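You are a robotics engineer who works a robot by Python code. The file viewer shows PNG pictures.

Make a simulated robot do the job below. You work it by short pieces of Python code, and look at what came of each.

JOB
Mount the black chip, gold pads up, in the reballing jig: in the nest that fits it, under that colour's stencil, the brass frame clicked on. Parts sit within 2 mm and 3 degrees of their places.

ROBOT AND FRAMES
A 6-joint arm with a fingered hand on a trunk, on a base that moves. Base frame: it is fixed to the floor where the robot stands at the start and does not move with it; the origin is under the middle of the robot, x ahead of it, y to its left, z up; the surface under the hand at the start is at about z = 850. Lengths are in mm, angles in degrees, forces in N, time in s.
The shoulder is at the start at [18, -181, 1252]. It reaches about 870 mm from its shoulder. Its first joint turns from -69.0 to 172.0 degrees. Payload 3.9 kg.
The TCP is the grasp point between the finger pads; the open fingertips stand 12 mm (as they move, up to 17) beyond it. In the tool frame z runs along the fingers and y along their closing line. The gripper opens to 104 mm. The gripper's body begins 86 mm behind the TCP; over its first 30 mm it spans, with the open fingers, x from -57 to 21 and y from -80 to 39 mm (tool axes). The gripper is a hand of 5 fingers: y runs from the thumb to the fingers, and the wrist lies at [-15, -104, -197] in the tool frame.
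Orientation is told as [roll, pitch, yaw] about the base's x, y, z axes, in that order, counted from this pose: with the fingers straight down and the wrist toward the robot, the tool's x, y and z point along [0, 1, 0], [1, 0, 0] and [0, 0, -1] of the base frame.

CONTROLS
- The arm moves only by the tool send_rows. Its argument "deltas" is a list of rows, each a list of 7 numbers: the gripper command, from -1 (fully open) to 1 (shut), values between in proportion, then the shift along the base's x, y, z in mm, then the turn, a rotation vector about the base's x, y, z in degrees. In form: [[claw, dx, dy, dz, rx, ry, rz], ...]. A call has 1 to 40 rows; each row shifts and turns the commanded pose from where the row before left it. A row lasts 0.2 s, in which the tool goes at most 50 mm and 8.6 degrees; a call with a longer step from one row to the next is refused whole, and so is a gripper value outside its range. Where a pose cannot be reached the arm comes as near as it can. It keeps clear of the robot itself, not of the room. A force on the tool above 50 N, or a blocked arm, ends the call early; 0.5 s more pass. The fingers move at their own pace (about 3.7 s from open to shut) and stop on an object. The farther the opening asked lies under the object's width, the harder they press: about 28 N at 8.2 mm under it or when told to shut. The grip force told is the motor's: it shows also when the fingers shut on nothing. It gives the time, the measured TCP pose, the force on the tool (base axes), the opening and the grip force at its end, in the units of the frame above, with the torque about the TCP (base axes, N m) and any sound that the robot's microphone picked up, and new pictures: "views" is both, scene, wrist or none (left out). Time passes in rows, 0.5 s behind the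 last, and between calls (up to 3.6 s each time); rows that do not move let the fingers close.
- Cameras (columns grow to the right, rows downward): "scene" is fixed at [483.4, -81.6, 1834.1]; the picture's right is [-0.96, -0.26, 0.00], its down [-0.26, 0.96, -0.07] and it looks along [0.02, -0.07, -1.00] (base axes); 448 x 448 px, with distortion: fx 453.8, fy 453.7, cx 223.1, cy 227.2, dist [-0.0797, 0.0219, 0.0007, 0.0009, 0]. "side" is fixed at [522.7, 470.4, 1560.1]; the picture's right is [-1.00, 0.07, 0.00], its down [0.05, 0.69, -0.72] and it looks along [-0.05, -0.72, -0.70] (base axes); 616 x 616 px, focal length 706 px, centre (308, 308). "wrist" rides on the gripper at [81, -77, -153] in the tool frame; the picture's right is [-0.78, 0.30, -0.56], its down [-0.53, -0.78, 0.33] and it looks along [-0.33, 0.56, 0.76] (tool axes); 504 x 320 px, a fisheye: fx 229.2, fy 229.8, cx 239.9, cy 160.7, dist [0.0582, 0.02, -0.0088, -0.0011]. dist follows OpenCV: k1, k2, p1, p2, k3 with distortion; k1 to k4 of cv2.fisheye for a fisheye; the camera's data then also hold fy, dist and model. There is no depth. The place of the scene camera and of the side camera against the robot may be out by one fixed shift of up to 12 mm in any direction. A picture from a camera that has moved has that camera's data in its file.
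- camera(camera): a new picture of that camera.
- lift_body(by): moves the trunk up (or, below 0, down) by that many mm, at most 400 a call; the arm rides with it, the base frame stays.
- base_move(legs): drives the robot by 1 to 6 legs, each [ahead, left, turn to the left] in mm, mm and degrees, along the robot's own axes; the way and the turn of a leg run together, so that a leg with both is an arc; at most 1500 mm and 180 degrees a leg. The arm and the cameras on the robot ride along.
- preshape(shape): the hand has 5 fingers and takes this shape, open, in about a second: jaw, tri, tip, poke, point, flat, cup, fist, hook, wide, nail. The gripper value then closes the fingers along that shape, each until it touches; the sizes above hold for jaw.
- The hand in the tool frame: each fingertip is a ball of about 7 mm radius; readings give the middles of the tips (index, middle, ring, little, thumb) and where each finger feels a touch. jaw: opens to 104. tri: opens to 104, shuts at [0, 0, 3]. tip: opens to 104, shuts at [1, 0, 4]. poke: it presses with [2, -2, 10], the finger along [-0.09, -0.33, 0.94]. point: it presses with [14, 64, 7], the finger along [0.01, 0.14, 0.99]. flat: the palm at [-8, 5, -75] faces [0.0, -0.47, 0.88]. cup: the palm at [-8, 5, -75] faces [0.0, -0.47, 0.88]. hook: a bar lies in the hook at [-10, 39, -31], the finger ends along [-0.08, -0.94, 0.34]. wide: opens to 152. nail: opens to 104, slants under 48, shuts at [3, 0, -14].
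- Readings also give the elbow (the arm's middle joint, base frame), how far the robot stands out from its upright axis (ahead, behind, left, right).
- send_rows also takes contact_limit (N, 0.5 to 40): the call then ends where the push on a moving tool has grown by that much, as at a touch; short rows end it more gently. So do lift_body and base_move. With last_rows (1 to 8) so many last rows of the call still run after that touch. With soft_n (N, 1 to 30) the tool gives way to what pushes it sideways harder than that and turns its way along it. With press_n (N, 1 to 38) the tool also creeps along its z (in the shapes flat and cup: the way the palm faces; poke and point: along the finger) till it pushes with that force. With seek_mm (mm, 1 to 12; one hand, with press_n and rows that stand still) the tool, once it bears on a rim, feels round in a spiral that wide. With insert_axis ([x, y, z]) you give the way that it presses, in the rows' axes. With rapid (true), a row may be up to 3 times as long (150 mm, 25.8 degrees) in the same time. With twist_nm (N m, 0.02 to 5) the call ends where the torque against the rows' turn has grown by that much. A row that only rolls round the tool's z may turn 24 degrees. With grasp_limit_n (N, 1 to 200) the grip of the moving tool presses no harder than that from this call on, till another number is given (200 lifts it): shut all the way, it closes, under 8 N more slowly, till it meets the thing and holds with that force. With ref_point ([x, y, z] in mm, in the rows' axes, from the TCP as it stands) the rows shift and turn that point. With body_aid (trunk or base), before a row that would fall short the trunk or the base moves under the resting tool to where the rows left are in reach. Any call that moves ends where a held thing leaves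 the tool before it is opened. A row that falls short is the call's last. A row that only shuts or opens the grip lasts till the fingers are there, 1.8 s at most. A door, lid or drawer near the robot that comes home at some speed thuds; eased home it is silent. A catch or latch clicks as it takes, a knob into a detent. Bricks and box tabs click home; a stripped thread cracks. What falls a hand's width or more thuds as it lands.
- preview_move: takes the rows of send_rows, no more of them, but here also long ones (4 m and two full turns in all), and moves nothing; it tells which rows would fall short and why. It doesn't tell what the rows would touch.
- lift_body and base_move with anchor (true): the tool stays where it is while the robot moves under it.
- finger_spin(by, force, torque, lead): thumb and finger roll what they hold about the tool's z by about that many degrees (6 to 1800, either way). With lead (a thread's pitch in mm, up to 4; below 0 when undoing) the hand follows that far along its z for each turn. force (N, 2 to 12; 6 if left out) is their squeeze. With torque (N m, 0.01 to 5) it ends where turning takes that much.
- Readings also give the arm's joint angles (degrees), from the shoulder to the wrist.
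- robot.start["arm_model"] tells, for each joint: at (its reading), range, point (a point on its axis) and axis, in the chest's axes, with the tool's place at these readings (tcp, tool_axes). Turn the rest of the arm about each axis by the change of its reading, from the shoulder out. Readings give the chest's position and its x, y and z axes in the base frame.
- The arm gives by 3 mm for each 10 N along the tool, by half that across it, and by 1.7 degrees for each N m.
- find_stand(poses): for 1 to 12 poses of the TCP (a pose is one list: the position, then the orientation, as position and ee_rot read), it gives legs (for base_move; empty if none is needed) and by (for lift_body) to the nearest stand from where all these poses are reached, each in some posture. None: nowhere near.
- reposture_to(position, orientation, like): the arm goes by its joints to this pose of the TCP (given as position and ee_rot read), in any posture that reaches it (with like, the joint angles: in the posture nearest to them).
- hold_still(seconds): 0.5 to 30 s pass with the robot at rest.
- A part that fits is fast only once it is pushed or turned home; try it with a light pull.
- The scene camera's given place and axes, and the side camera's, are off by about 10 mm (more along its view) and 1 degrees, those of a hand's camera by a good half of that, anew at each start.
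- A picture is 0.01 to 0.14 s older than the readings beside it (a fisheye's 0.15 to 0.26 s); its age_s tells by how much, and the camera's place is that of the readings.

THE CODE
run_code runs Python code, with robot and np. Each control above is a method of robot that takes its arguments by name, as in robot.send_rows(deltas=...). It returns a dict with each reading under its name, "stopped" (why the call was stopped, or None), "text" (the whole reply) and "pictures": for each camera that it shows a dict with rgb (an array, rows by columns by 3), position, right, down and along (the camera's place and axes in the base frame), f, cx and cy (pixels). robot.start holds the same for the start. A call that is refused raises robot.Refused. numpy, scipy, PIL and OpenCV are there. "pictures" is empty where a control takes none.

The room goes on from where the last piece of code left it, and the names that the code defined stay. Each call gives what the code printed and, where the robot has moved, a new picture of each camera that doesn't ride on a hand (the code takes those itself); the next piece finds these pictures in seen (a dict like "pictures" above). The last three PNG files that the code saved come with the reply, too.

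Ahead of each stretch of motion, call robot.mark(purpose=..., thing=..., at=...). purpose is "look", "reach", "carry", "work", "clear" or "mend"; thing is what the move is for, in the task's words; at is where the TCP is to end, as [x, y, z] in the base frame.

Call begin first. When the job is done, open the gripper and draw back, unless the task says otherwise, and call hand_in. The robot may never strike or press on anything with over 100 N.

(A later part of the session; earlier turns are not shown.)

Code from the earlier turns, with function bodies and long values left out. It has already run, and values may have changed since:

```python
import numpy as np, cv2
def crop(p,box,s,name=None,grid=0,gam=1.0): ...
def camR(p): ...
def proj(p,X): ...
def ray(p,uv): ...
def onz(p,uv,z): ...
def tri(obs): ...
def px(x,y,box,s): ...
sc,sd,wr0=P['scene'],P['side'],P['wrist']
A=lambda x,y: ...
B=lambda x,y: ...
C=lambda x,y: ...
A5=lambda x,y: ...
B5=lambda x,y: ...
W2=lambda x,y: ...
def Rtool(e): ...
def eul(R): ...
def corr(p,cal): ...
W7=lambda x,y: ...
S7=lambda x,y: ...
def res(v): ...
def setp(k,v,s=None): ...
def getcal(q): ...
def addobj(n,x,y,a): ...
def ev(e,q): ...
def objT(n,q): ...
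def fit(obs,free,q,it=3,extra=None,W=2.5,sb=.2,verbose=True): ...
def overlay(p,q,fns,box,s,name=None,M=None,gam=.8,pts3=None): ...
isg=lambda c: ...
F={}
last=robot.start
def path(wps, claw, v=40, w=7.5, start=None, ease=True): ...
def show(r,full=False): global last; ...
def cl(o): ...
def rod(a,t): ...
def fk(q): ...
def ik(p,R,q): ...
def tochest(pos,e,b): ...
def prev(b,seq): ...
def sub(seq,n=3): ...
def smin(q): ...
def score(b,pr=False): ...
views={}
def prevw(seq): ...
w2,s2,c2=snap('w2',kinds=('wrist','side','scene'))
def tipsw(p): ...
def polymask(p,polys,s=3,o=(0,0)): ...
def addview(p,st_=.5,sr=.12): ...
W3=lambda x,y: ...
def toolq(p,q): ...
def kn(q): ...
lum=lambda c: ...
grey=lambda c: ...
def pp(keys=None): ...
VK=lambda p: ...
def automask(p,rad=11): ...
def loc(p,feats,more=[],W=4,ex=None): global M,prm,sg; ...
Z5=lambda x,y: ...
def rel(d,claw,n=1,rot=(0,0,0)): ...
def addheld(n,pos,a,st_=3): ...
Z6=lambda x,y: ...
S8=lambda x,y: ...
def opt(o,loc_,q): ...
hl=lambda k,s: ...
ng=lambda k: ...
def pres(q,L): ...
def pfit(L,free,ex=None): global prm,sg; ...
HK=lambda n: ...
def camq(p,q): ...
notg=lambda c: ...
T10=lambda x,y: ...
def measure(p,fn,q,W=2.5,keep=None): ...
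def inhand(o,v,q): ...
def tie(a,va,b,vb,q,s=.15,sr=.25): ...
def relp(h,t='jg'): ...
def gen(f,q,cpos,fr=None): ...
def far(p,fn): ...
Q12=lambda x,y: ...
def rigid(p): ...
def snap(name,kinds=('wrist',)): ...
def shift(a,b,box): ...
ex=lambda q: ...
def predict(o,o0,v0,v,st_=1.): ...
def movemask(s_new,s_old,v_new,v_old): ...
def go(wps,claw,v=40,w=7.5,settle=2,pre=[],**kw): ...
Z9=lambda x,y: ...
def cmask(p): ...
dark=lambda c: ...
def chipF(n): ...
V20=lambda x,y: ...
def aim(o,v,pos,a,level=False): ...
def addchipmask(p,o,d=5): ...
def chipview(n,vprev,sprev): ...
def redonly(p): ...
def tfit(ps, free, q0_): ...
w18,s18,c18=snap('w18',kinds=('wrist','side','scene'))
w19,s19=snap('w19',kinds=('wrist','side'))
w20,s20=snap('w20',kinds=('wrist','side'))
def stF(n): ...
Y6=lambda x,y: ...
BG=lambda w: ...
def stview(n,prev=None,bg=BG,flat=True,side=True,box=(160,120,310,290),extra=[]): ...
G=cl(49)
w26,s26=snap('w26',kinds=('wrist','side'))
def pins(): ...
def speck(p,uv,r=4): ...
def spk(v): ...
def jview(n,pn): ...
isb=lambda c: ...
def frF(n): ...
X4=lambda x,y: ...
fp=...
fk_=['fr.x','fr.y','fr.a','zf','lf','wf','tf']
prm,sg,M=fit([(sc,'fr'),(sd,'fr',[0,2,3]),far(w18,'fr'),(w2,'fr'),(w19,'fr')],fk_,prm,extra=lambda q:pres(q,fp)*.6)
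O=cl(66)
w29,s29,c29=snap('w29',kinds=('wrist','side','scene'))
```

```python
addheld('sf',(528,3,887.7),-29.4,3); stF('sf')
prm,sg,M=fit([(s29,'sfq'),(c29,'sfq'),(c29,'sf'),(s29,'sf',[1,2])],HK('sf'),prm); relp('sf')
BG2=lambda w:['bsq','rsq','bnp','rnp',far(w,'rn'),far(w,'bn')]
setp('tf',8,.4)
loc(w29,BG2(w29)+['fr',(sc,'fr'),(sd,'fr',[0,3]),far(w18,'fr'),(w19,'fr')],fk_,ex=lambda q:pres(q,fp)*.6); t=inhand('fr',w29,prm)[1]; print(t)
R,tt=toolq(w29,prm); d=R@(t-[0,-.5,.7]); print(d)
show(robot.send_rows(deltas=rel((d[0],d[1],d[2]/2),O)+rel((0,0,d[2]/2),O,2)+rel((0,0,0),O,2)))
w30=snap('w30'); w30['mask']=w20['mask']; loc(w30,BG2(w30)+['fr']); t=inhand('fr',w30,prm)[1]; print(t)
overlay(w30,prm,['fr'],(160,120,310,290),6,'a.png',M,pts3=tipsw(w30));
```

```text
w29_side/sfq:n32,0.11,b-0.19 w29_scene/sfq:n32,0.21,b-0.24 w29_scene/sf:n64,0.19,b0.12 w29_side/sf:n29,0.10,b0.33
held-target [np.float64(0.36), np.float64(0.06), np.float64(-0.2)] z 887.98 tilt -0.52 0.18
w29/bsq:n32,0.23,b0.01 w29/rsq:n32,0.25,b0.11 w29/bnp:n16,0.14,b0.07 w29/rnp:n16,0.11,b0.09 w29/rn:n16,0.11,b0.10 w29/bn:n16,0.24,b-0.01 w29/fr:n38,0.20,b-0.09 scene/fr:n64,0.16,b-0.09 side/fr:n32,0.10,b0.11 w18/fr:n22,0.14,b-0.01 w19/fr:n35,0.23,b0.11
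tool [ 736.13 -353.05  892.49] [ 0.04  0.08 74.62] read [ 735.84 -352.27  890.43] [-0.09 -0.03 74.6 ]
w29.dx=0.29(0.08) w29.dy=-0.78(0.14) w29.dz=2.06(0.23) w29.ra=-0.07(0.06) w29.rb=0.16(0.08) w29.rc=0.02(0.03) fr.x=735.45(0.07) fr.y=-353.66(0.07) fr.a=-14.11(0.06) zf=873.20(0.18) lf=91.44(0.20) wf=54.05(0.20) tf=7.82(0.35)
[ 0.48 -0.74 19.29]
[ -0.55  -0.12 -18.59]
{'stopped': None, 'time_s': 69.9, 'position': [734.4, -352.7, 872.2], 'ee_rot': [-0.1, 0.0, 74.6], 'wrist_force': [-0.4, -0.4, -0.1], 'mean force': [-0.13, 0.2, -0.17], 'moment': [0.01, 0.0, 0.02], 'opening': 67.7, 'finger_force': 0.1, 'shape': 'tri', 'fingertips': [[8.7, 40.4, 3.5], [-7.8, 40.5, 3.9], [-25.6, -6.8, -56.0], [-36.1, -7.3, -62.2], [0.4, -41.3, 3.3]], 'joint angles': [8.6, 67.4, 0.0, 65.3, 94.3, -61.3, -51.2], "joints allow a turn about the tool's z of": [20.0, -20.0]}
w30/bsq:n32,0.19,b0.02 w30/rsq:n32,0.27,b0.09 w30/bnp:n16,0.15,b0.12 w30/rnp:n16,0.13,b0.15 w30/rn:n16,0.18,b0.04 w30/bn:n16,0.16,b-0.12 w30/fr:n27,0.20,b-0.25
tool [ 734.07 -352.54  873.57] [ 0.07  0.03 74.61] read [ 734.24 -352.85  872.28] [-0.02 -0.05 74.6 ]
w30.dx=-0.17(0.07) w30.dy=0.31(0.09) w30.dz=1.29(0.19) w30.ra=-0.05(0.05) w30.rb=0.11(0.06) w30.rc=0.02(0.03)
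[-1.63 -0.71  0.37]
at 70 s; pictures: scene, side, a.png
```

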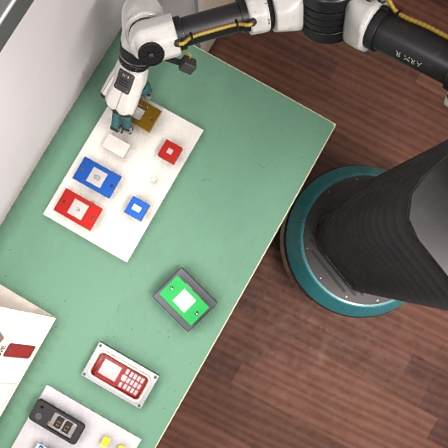

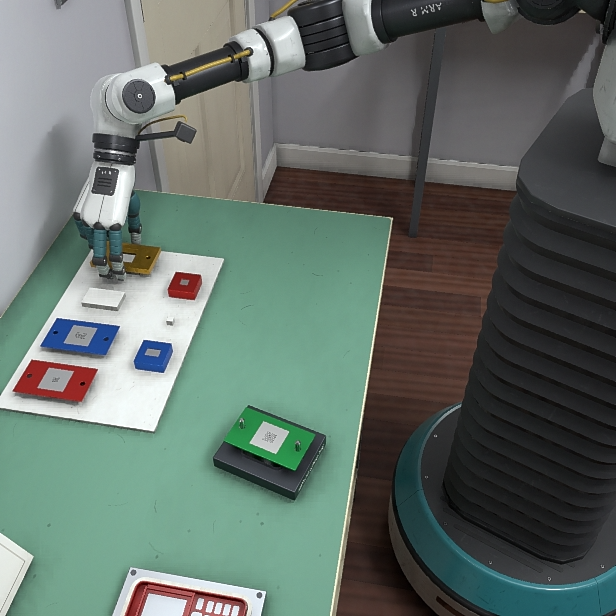

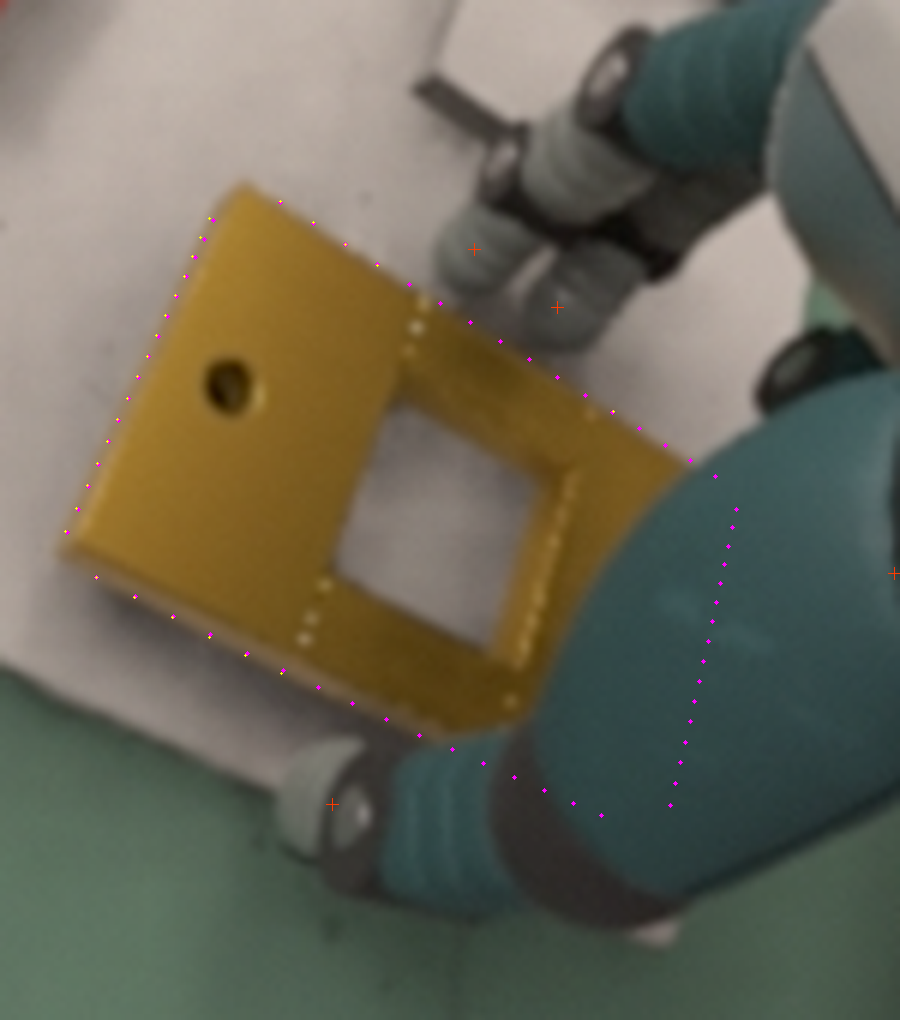

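```python
G=cl(43)
show(robot.send_rows(deltas=rel((0,0,0),G,2),grasp_limit_n=14))
if 46<last['opening']<53:
    robot.mark(purpose='carry',thing='brass frame',at=[527,4,897])
    show(robot.send_rows(deltas=rel((0,0,2),G)+rel((0,0,10),G,2)+rel((0,0,0),G,2)))
w31,s31=snap('w31',kinds=('wrist','side')); w31['mask']=w20['mask']; predict('f31','fr',w30,w31,2); frF('f31')
loc(w31,BG2(w31)+['f31',(s31,'f31',[2,3])],HK('f31')); R,t=inhand('f31',w31,prm); print(t)
overlay(w31,prm,['f31'],(160,120,310,290),6,'a.png',M,pts3=tipsw(w31));overlay(s31,prm,['f31'],(75,200,175,290),10,'b.png',M);
```

```text
{'stopped': None, 'time_s': 71.5, 'position': [734.5, -352.4, 872.1], 'ee_rot': [-0.1, -0.1, 74.6], 'wrist_force': [-0.8, 1.0, -0.2], 'mean force': [0.08, 0.25, 0.14], 'moment': [0.02, -0.04, 0.0], 'opening': 47.8, 'finger_force': 13.7, 'shape': 'tri', 'fingertips': [[9.9, 30.6, 4.4], [-8.5, 31.1, 4.2], [-25.5, -7.0, -63.0], [-37.0, -7.2, -69.4], [0.2, -33.1, 1.8]], 'touch': [[7.9, 24.6, 3.9], [-8.8, 26.8, 4.0], None, None, [0.8, -27.7, 3.1]], 'joint angles': [8.6, 67.4, 0.0, 65.3, 94.4, -61.3, -51.2], "joints allow a turn about the tool's z of": [20.0, -20.0]}
{'stopped': None, 'time_s': 72.6, 'position': [736.6, -351.7, 885.0], 'ee_rot': [-0.1, 0.0, 74.6], 'wrist_force': [-0.5, -0.2, -3.4], 'mean force': [-0.4, 0.17, -2.8], 'moment': [0.0, 0.01, 0.02], 'opening': 47.4, 'finger_force': 14.0, 'shape': 'tri', 'fingertips': [[9.9, 30.6, 4.4], [-8.5, 31.1, 4.2], [-25.3, -4.5, -64.9], [-37.3, -5.5, -69.8], [0.2, -33.1, 1.8]], 'touch': [[7.8, 25.3, 4.0], [-9.0, 26.4, 4.3], None, None, [0.1, -27.3, 2.5]], 'joint angles': [7.3, 69.4, 0.0, 67.3, 95.8, -60.9, -49.6], "joints allow a turn about the tool's z of": [20.0, -20.0]}
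w31/bsq:n32,0.15,b0.03 w31/rsq:n32,0.21,b0.11 w31/bnp:n16,0.09,b0.12 w31/rnp:n16,0.20,b0.13 w31/rn:n16,0.10,b0.10 w31/bn:n16,0.28,b-0.02 w31/f31:n28,0.11,b-0.01 w31_side/f31:n27,0.20,b-0.10
tool [ 734.24 -351.43  885.45] [ 0.06 -0.1  74.52] read [ 735.7  -351.17  884.97] [-0.04 -0.06 74.6 ]
w31.dx=-1.46(0.09) w31.dy=-0.26(0.16) w31.dz=0.48(0.28) w31.ra=0.07(0.07) w31.rb=0.08(0.07) w31.rc=-0.08(0.04) f31.x=735.07(0.26) f31.y=-352.84(0.15) f31.z=885.30(0.26) f31.a=-14.15(0.19) f31.rx=-0.14(0.61) f31.ry=1.17(0.33)
[-1.18 -1.13  0.15]
at 73 s; pictures: scene, side, a.png, b.png
```

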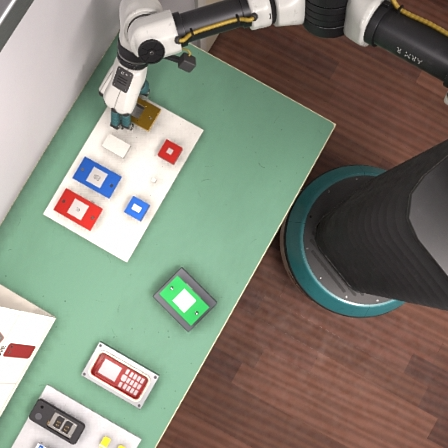

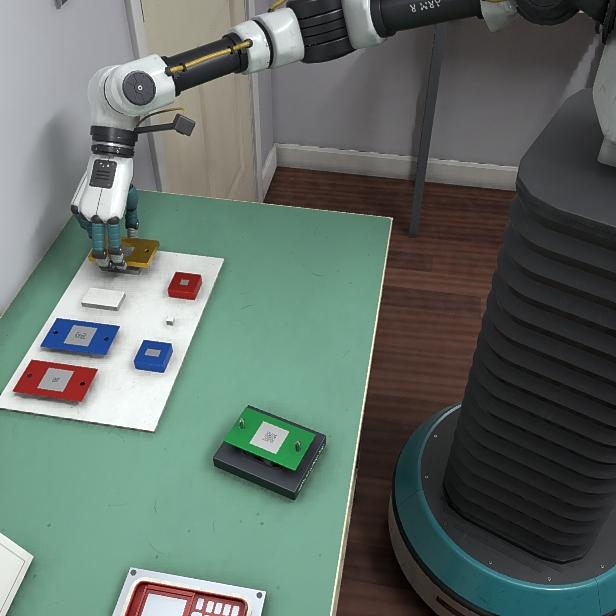

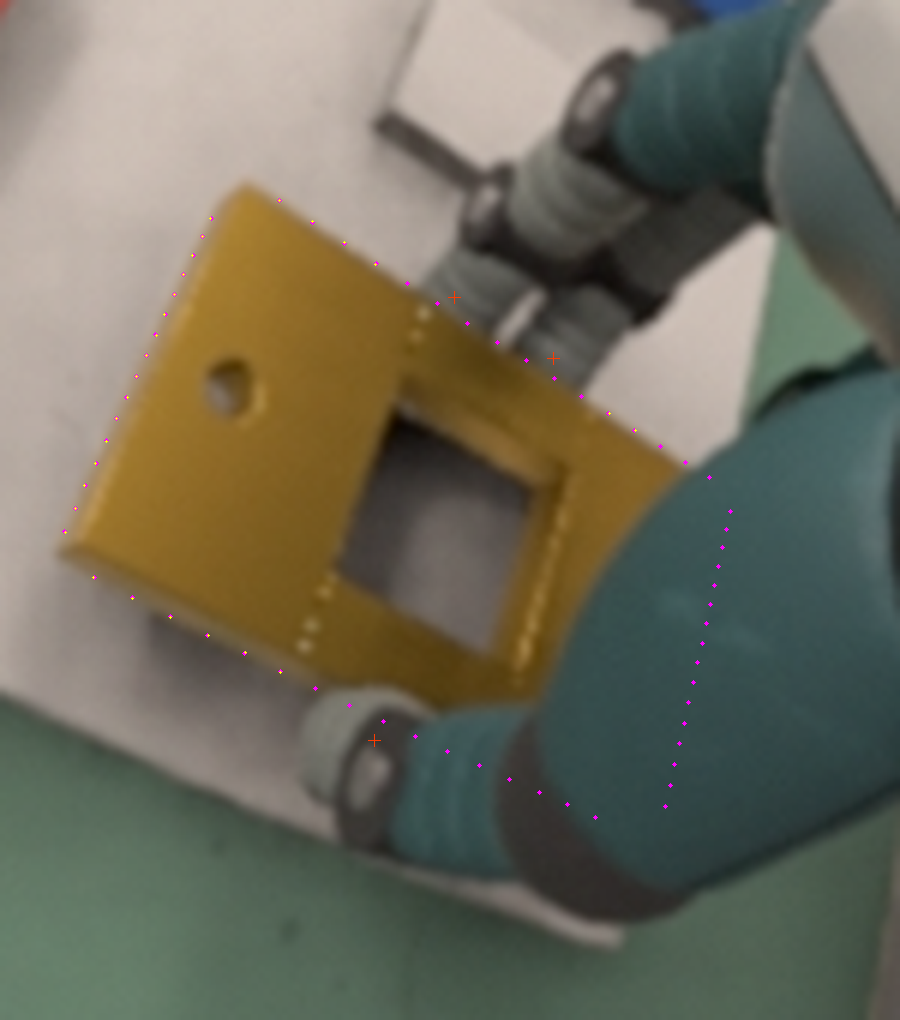

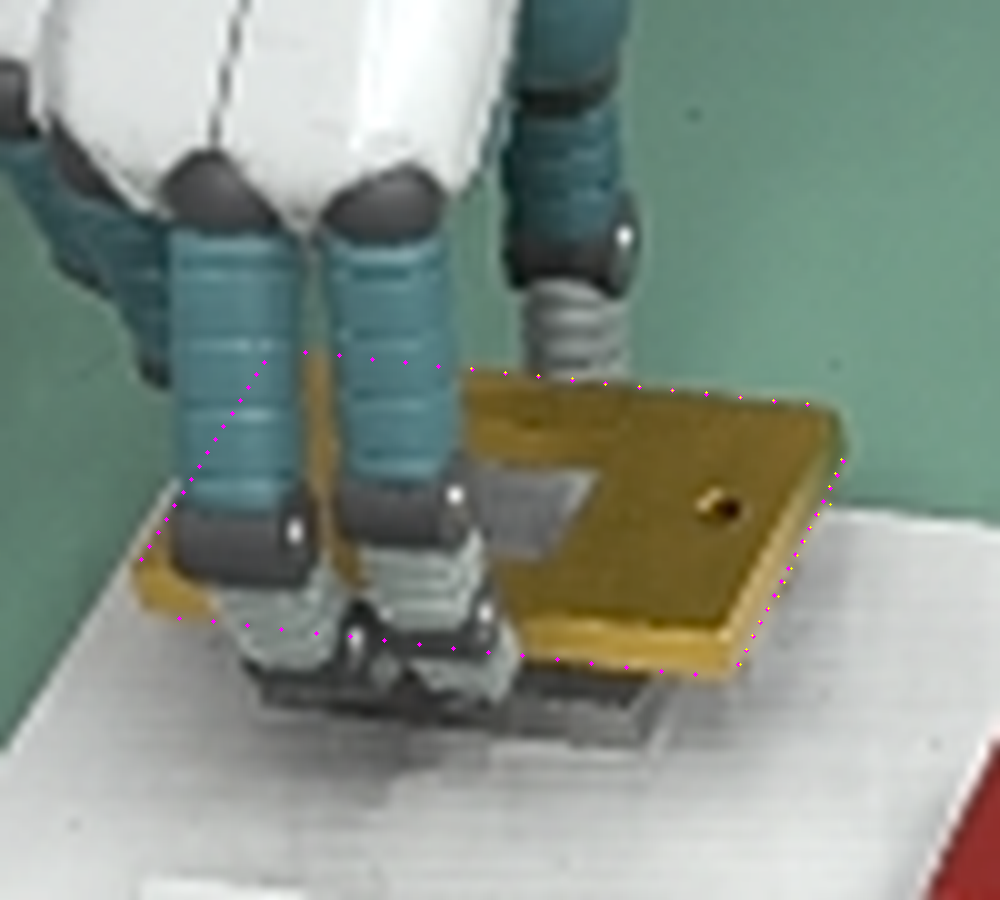

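```python
tp,te=aim('f31',w31,(prm['jg.x']+.4,prm['jg.y']+.3,913),prm['jg.a'],level=True); print(tp,te)
go([((722,-315,904),(0,0,73.5)),((630,-150,922),(te[0]/2,te[1]/2,65)),((tp[0]+10,tp[1]-16,925),te),(tp,te)],G,v=30)
def fview(n,pn,tight=(.3,.6)):
    w,s=snap('w%d'%n,kinds=('wrist','side')); k='f%d'%n; kp_='f%d'%pn; wp=views['w%d'%pn]; w['mask']=w20['mask']; predict(k,kp_,wp,w,3); frF(k); movemask(s,s26,w,w26); f=spk(w)
    loc(w,[k,'bnp',(s,k,[2,3])],HK(k),ex=lambda q:np.r_[tie(k,w,kp_,wp,q,*tight),f(q)]); relp(k); print(inhand(k,w,prm)[1])
    hs_=[opt(k,(s_*prm['pd'],0,0),prm) for s_ in(1,-1)]
    overlay(w,prm,['jt',k,'sfq'],(140,125,300,265),7,'a.png',M,pts3=pins()+hs_);overlay(s,prm,[k],(215,380,325,490),10,'b.png',M,pts3=pins()+hs_); return w,s
w32,s32=fview(32,31)
```

```text
[528.08   5.14 913.13] [-1.11 -0.27 59.25]
{'stopped': None, 'time_s': 76.5, 'position': [524.8, 5.8, 913.2], 'ee_rot': [-1.1, -0.1, 59.4], 'wrist_force': [-0.1, -0.3, -2.8], 'mean force': [-0.29, 0.18, -2.8], 'moment': [0.01, 0.02, 0.01], 'opening': 47.4, 'finger_force': 14.1, 'shape': 'tri', 'fingertips': [[9.9, 30.6, 4.4], [-9.8, 30.7, 4.2], [-25.3, -4.5, -64.9], [-37.3, -5.5, -69.8], [0.7, -34.4, 3.1]], 'touch': [[7.8, 25.4, 4.1], [-7.7, 26.0, 4.1], None, None, [0.0, -27.6, 2.7]], 'joint angles': [28.2, 5.2, 0.0, 97.3, 7.4, -86.6, -4.6], "joints allow a turn about the tool's z of": [130.0, -110.0]}
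w32/f32:n27,0.30,b0.62 w32/bnp:n5,0.48,b0.02 w32_side/f32:n21,0.25,b-0.38
tool [524.69   4.29 912.5 ] [-0.17 -1.05 59.16] read [524.87   5.43 913.26] [-1.04 -0.19 59.47]
w32.dx=-0.17(0.33) w32.dy=-1.14(0.42) w32.dz=-0.76(0.34) w32.ra=1.19(0.23) w32.rb=0.31(0.26) w32.rc=-0.30(0.13) f32.x=526.62(0.34) f32.y=2.41(0.38) f32.z=912.73(0.40) f32.a=-29.81(0.25) f32.rx=0.08(0.71) f32.ry=0.73(0.43)
held-target [np.float64(-1.5), np.float64(-0.85), np.float64(-0.39)] z 912.73 tilt 0.08 0.73
[-2.62 -0.62 -0.24]
at 77 s; pictures: scene, side, a.png, b.png
```

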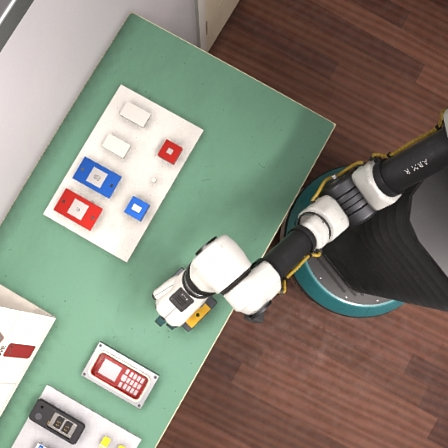

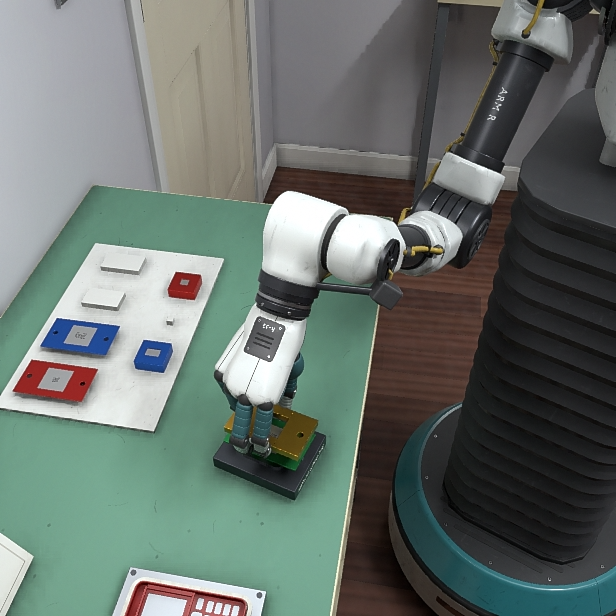

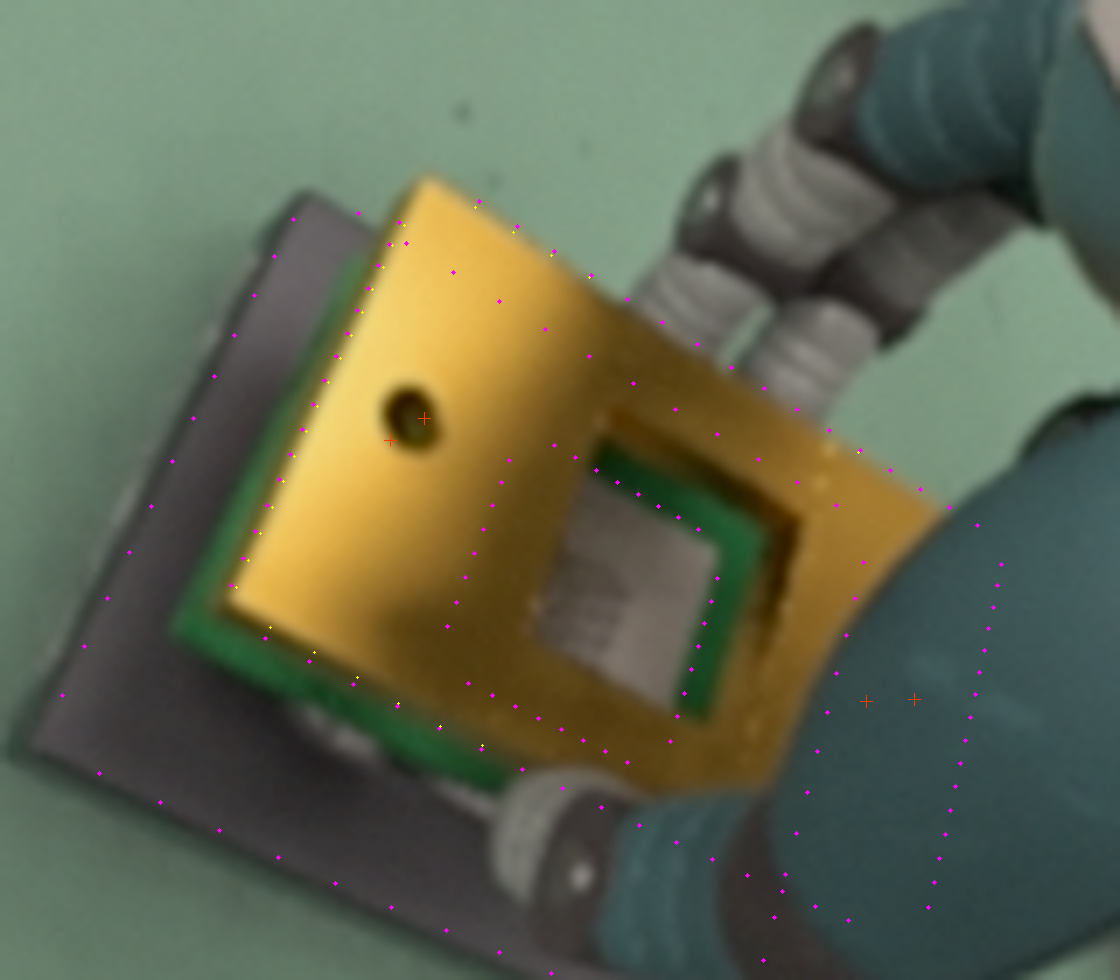

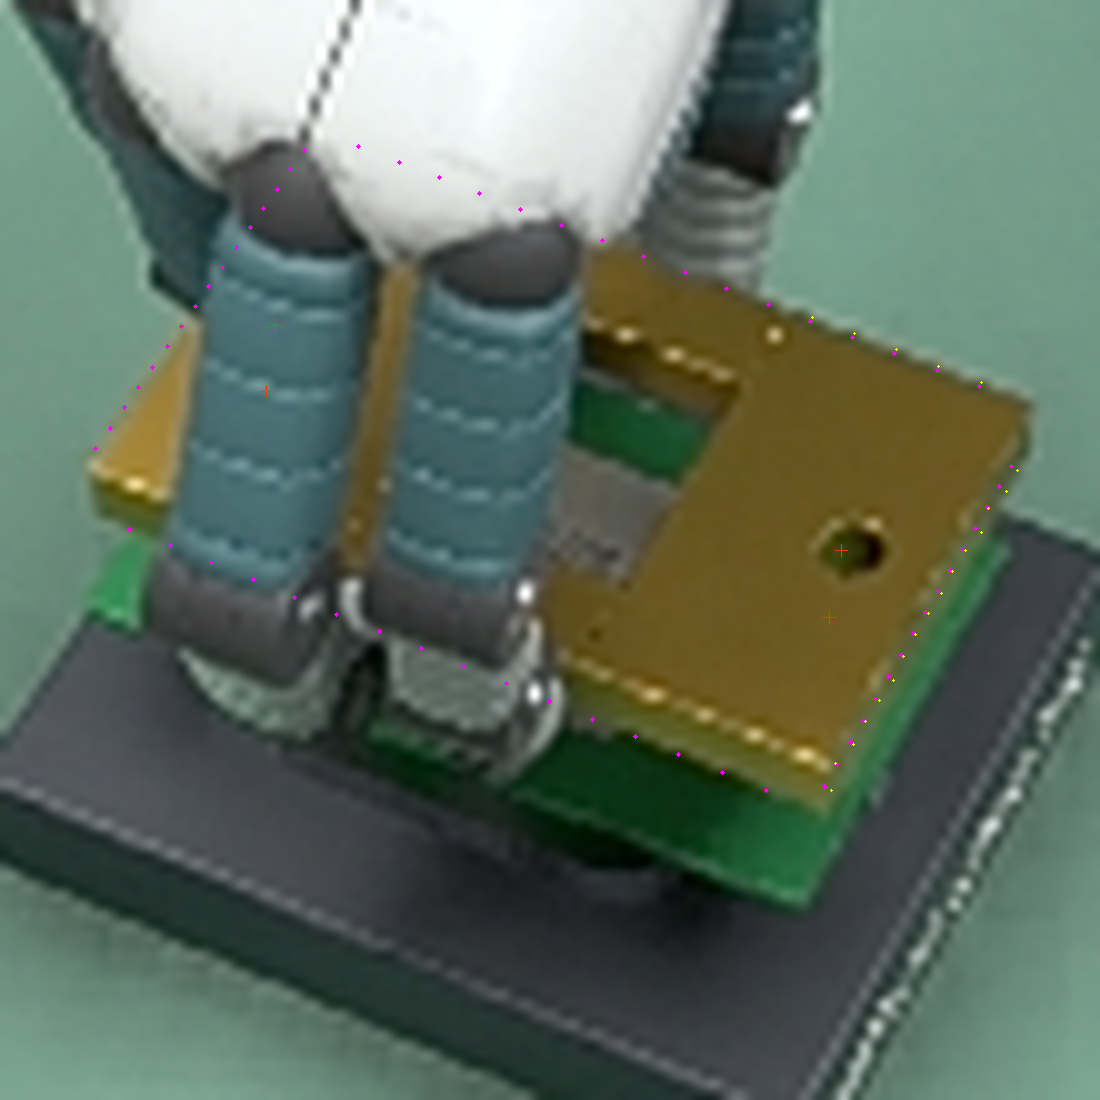

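```python
F['sf']['co']=lambda c:grey(c); F['sfq']['ci']=grey; F['sfq']['n']=12
def ffit(n,tight=(.1,.25),ref=31):
    w,s=views['w%d'%n],views['w%d_side'%n]; k='f%d'%n; kp_='f%d'%ref; wp=views['w%d'%ref]; w['mask']=w20['mask']; addview(w,.8,.15); predict(k,kp_,wp,w,3); frF(k); movemask(s,s26,w,w26); f=spk(w)
    loc(w,[('sfq',[0,1]),('sf',[2,3]),(s,k,[2,3])],HK(k),W=3,ex=lambda q:np.r_[np.tile(tie(k,w,kp_,wp,q,*tight),2),f(q)]); relp(k); print(inhand(k,w,prm)[1],f(prm))
    hs_=[opt(k,(s_*prm['pd'],0,0),prm) for s_ in(1,-1)]
    overlay(w,prm,['jt',k,'sfq'],(140,125,300,265),7,'a.png',M,pts3=pins()+hs_);overlay(s,prm,[k],(215,380,325,490),10,'b.png',M,pts3=pins()+hs_)
ffit(32)
```

```text
w32/sfq:n10,0.17,b0.07 w32/sf:n10,0.27,b0.15 w32_side/f32:n21,0.21,b0.42
tool [524.75   5.11 914.79] [-0.95 -0.13 59.39] read [524.87   5.43 913.26] [-1.04 -0.19 59.47]
w32.dx=-0.12(0.26) w32.dy=-0.33(0.12) w32.dz=1.53(0.29) w32.ra=-0.01(0.12) w32.rb=0.11(0.15) w32.rc=-0.08(0.11) f32.x=525.21(0.27) f32.y=3.51(0.13) f32.z=914.67(0.29) f32.a=-29.45(0.19) f32.rx=-0.09(0.21) f32.ry=0.19(0.22)
held-target [np.float64(-2.91), np.float64(0.25), np.float64(-0.03)] z 914.67 tilt -0.09 0.19
[-1.21 -1.14  0.14] [-0.7  -0.13]
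at 77 s; pictures: a.png, b.png
```

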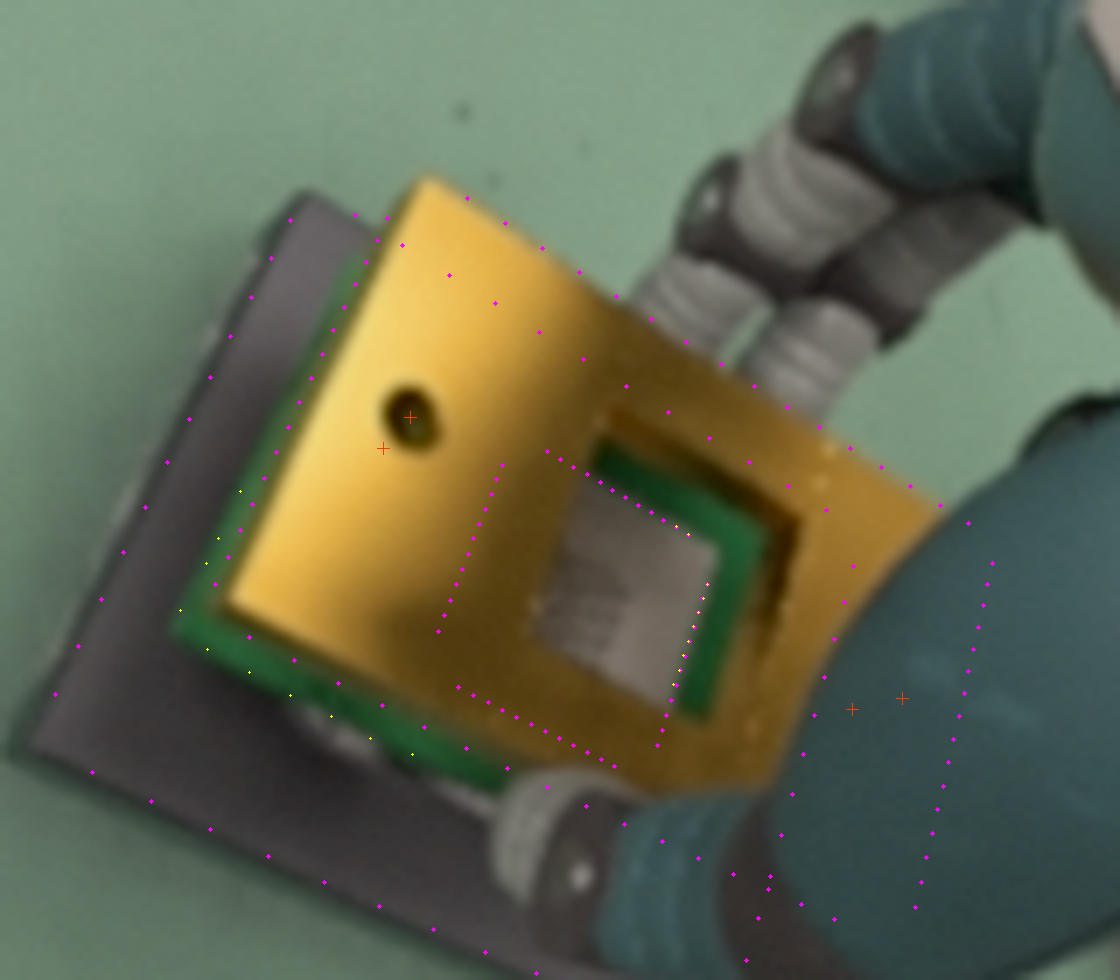

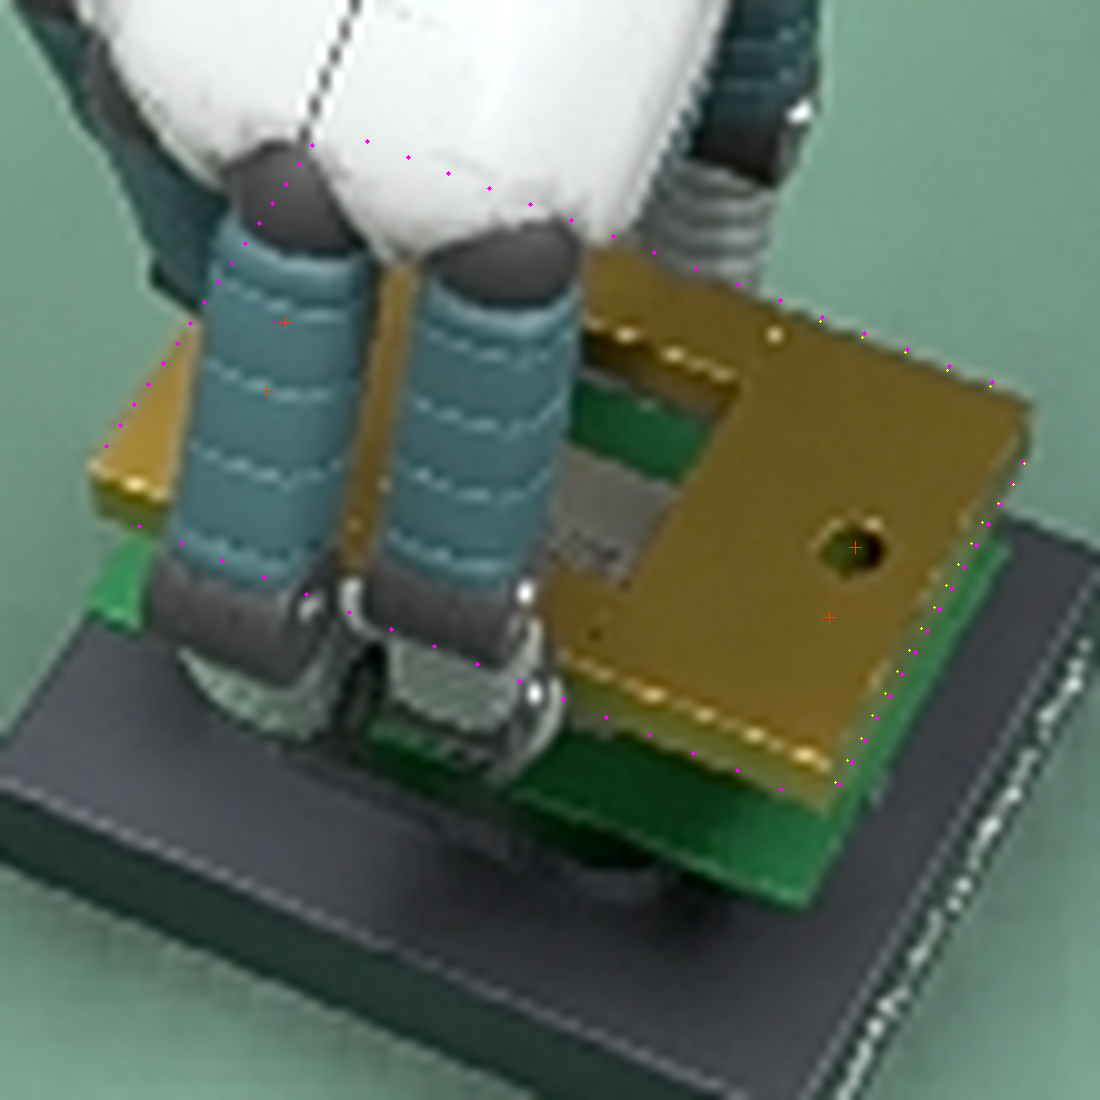

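```python
show(robot.send_rows(deltas=rel((2.7,-.2,-4),G,2)+rel((0,0,0),G,2)))
w33,s33=snap('w33',kinds=('wrist','side')); ffit(33)
```

```text
{'stopped': None, 'time_s': 77.4, 'position': [529.0, 5.6, 910.0], 'ee_rot': [-1.1, -0.2, 59.4], 'wrist_force': [-0.4, -0.7, -3.1], 'mean force': [-0.53, 0.43, -3.12], 'moment': [-0.01, 0.01, 0.01], 'opening': 47.4, 'finger_force': 14.1, 'shape': 'tri', 'fingertips': [[9.9, 30.6, 4.4], [-9.8, 30.7, 4.2], [-25.3, -4.5, -64.9], [-37.3, -5.5, -69.8], [0.7, -34.4, 3.1]], 'touch': [[8.2, 25.2, 4.2], [-9.5, 26.0, 4.0], None, None, [-0.1, -27.8, 3.4]], 'joint angles': [28.3, 5.6, 0.0, 96.5, 7.9, -85.8, -4.7], "joints allow a turn about the tool's z of": [140.0, -110.0]}
w33/sfq:n4,0.05,b0.20 w33/sf:n23,0.14,b0.19 w33_side/f33:n21,0.16,b0.23
tool [528.42   5.29 911.25] [-1.02 -0.22 59.57] read [528.16   5.2  909.88] [-1.04 -0.15 59.52]
w33.dx=0.27(0.22) w33.dy=0.10(0.11) w33.dz=1.37(0.26) w33.ra=0.07(0.12) w33.rb=-0.02(0.13) w33.rc=0.05(0.10) f33.x=528.88(0.23) f33.y=3.72(0.12) f33.z=911.12(0.26) f33.a=-29.13(0.17) f33.rx=-0.03(0.21) f33.ry=0.08(0.22)
held-target [np.float64(0.76), np.float64(0.46), np.float64(0.28)] z 911.12 tilt -0.03 0.08
[-1.19 -1.13  0.15] [-0.32 -0.6 ]
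at 77 s; pictures: scene, side, a.png, b.png
```

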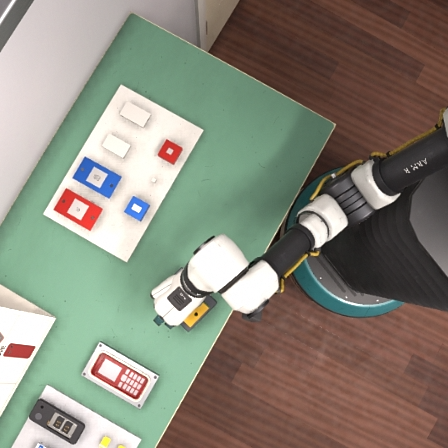

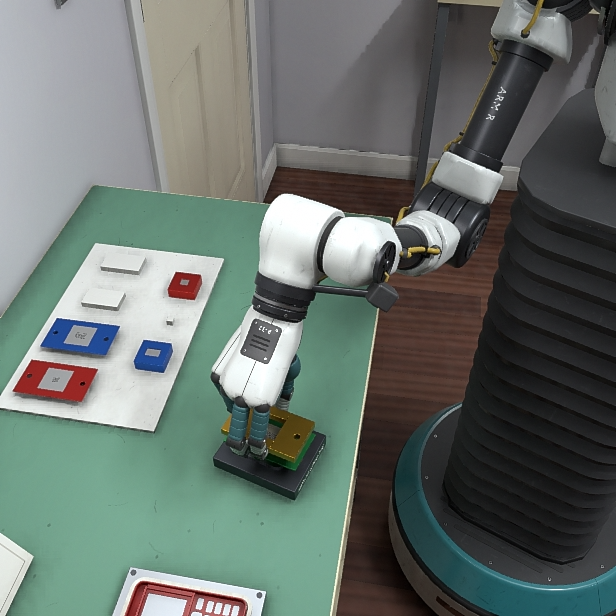

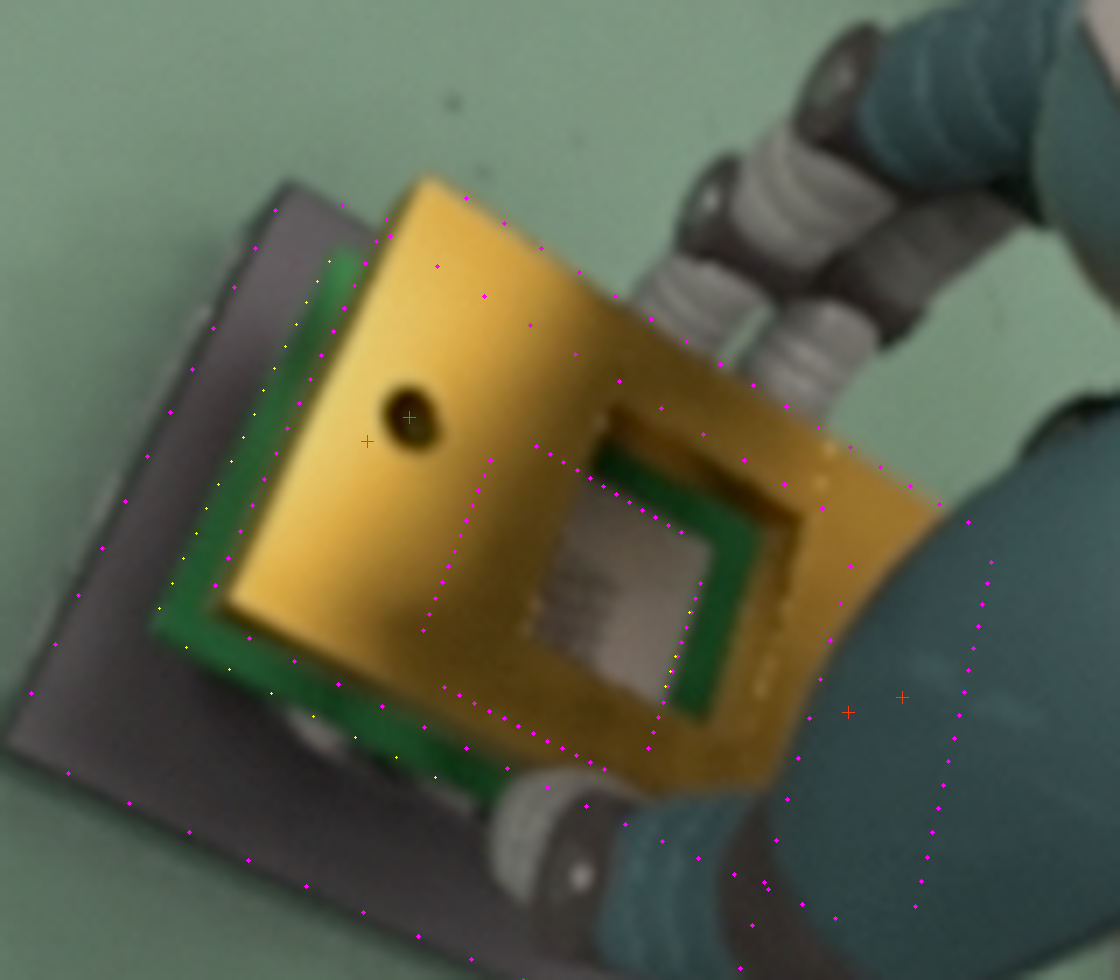

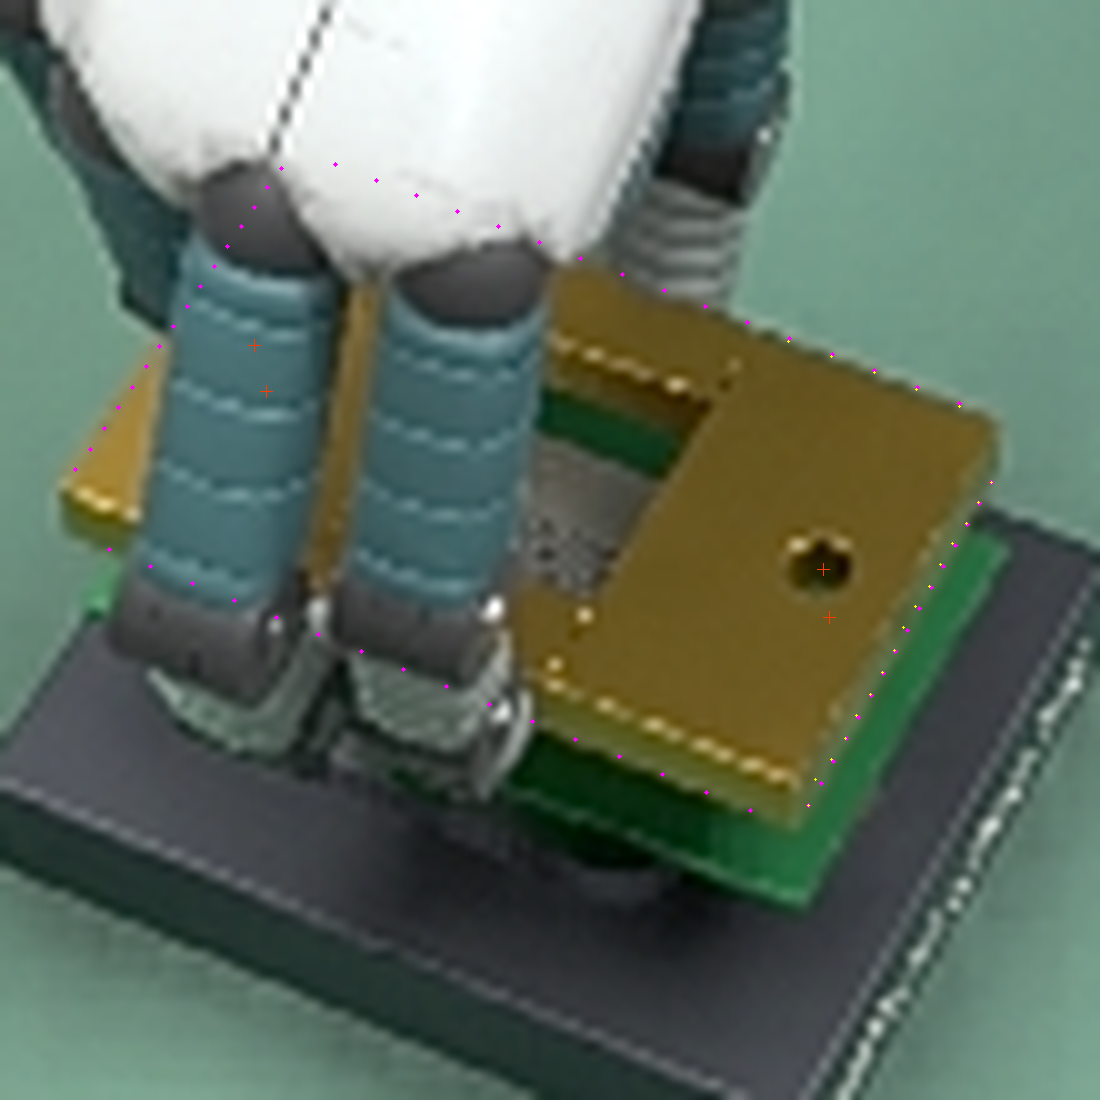

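```python
show(robot.send_rows(deltas=rel((-.7,-.4,-1.5),G,1,(0,0,-.2))+rel((0,0,-16),G,7),contact_limit=6),True)
w34,s34=snap('w34',kinds=('wrist','side')); ffit(34,(.4,1.))
```

```text
time_s: 79.8
position: [528.4, 5.8, 896.0]
ee_rot: [-1.0, -0.4, 59.1]
wrist_force: [0.2, 0.4, -2.9]
moment: [0.02, -0.02, -0.02]
opening: 47.6
finger_force: 14.5
shape: tri
fingertips: [[9.9, 30.6, 4.4], [-9.8, 30.7, 4.2], [-25.3, -4.5, -64.9], [-37.3, -5.5, -69.8], [0.7, -34.4, 3.1]]
touch: [[7.9, 24.5, 3.5], [-9.2, 25.9, 4.8], -, -, [-0.1, -29.2, 3.7]]
joint angles: [27.0, 5.3, 0.0, 95.5, 7.4, -83.5, -4.4]
elbow: [266.8, -276.7, 966.8]
joints allow a turn about the tool's z of: [140.0, -110.0]
trunk travel left (down, up): [-356.0, 101.0]
robot x, y, heading: [-11.3, -309.5, 54.4]
stands out: [635.0, 315.0, 284.0, 314.0]
chest position: [-23.1, -323.5, 1251.9]
chest axes: [[0.5876, 0.8086, -0.03], [-0.8089, 0.5879, 0.0023], [0.0195, 0.0229, 0.9995]]
heard: snap
stopped in row 8: the force on the tool changed by as much as was asked; the commanded pose now lies on the row's line, as far along as the tool got
w34_side/f34:n20,0.35,b-0.07
tool [527.99   5.08 896.53] [-0.94 -0.35 59.13] read [528.28   5.31 895.85] [-0.94 -0.35 59.1 ]
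w34.dx=-0.29(0.30) w34.dy=-0.23(0.26) w34.dz=0.68(0.40) w34.ra=-0.00(0.15) w34.rb=-0.00(0.14) w34.rc=0.03(0.13) f34.x=528.36(0.31) f34.y=3.44(0.29) f34.z=896.44(0.42) f34.a=-28.59(0.41) f34.rx=-0.34(0.71) f34.ry=0.04(0.65)
held-target [np.float64(0.25), np.float64(0.18), np.float64(0.83)] z 896.44 tilt -0.34 0.04
[-1.16 -1.21  0.1 ] [ 0.06 -0.08]
at 80 s; pictures: scene, side, a.png, b.png
```

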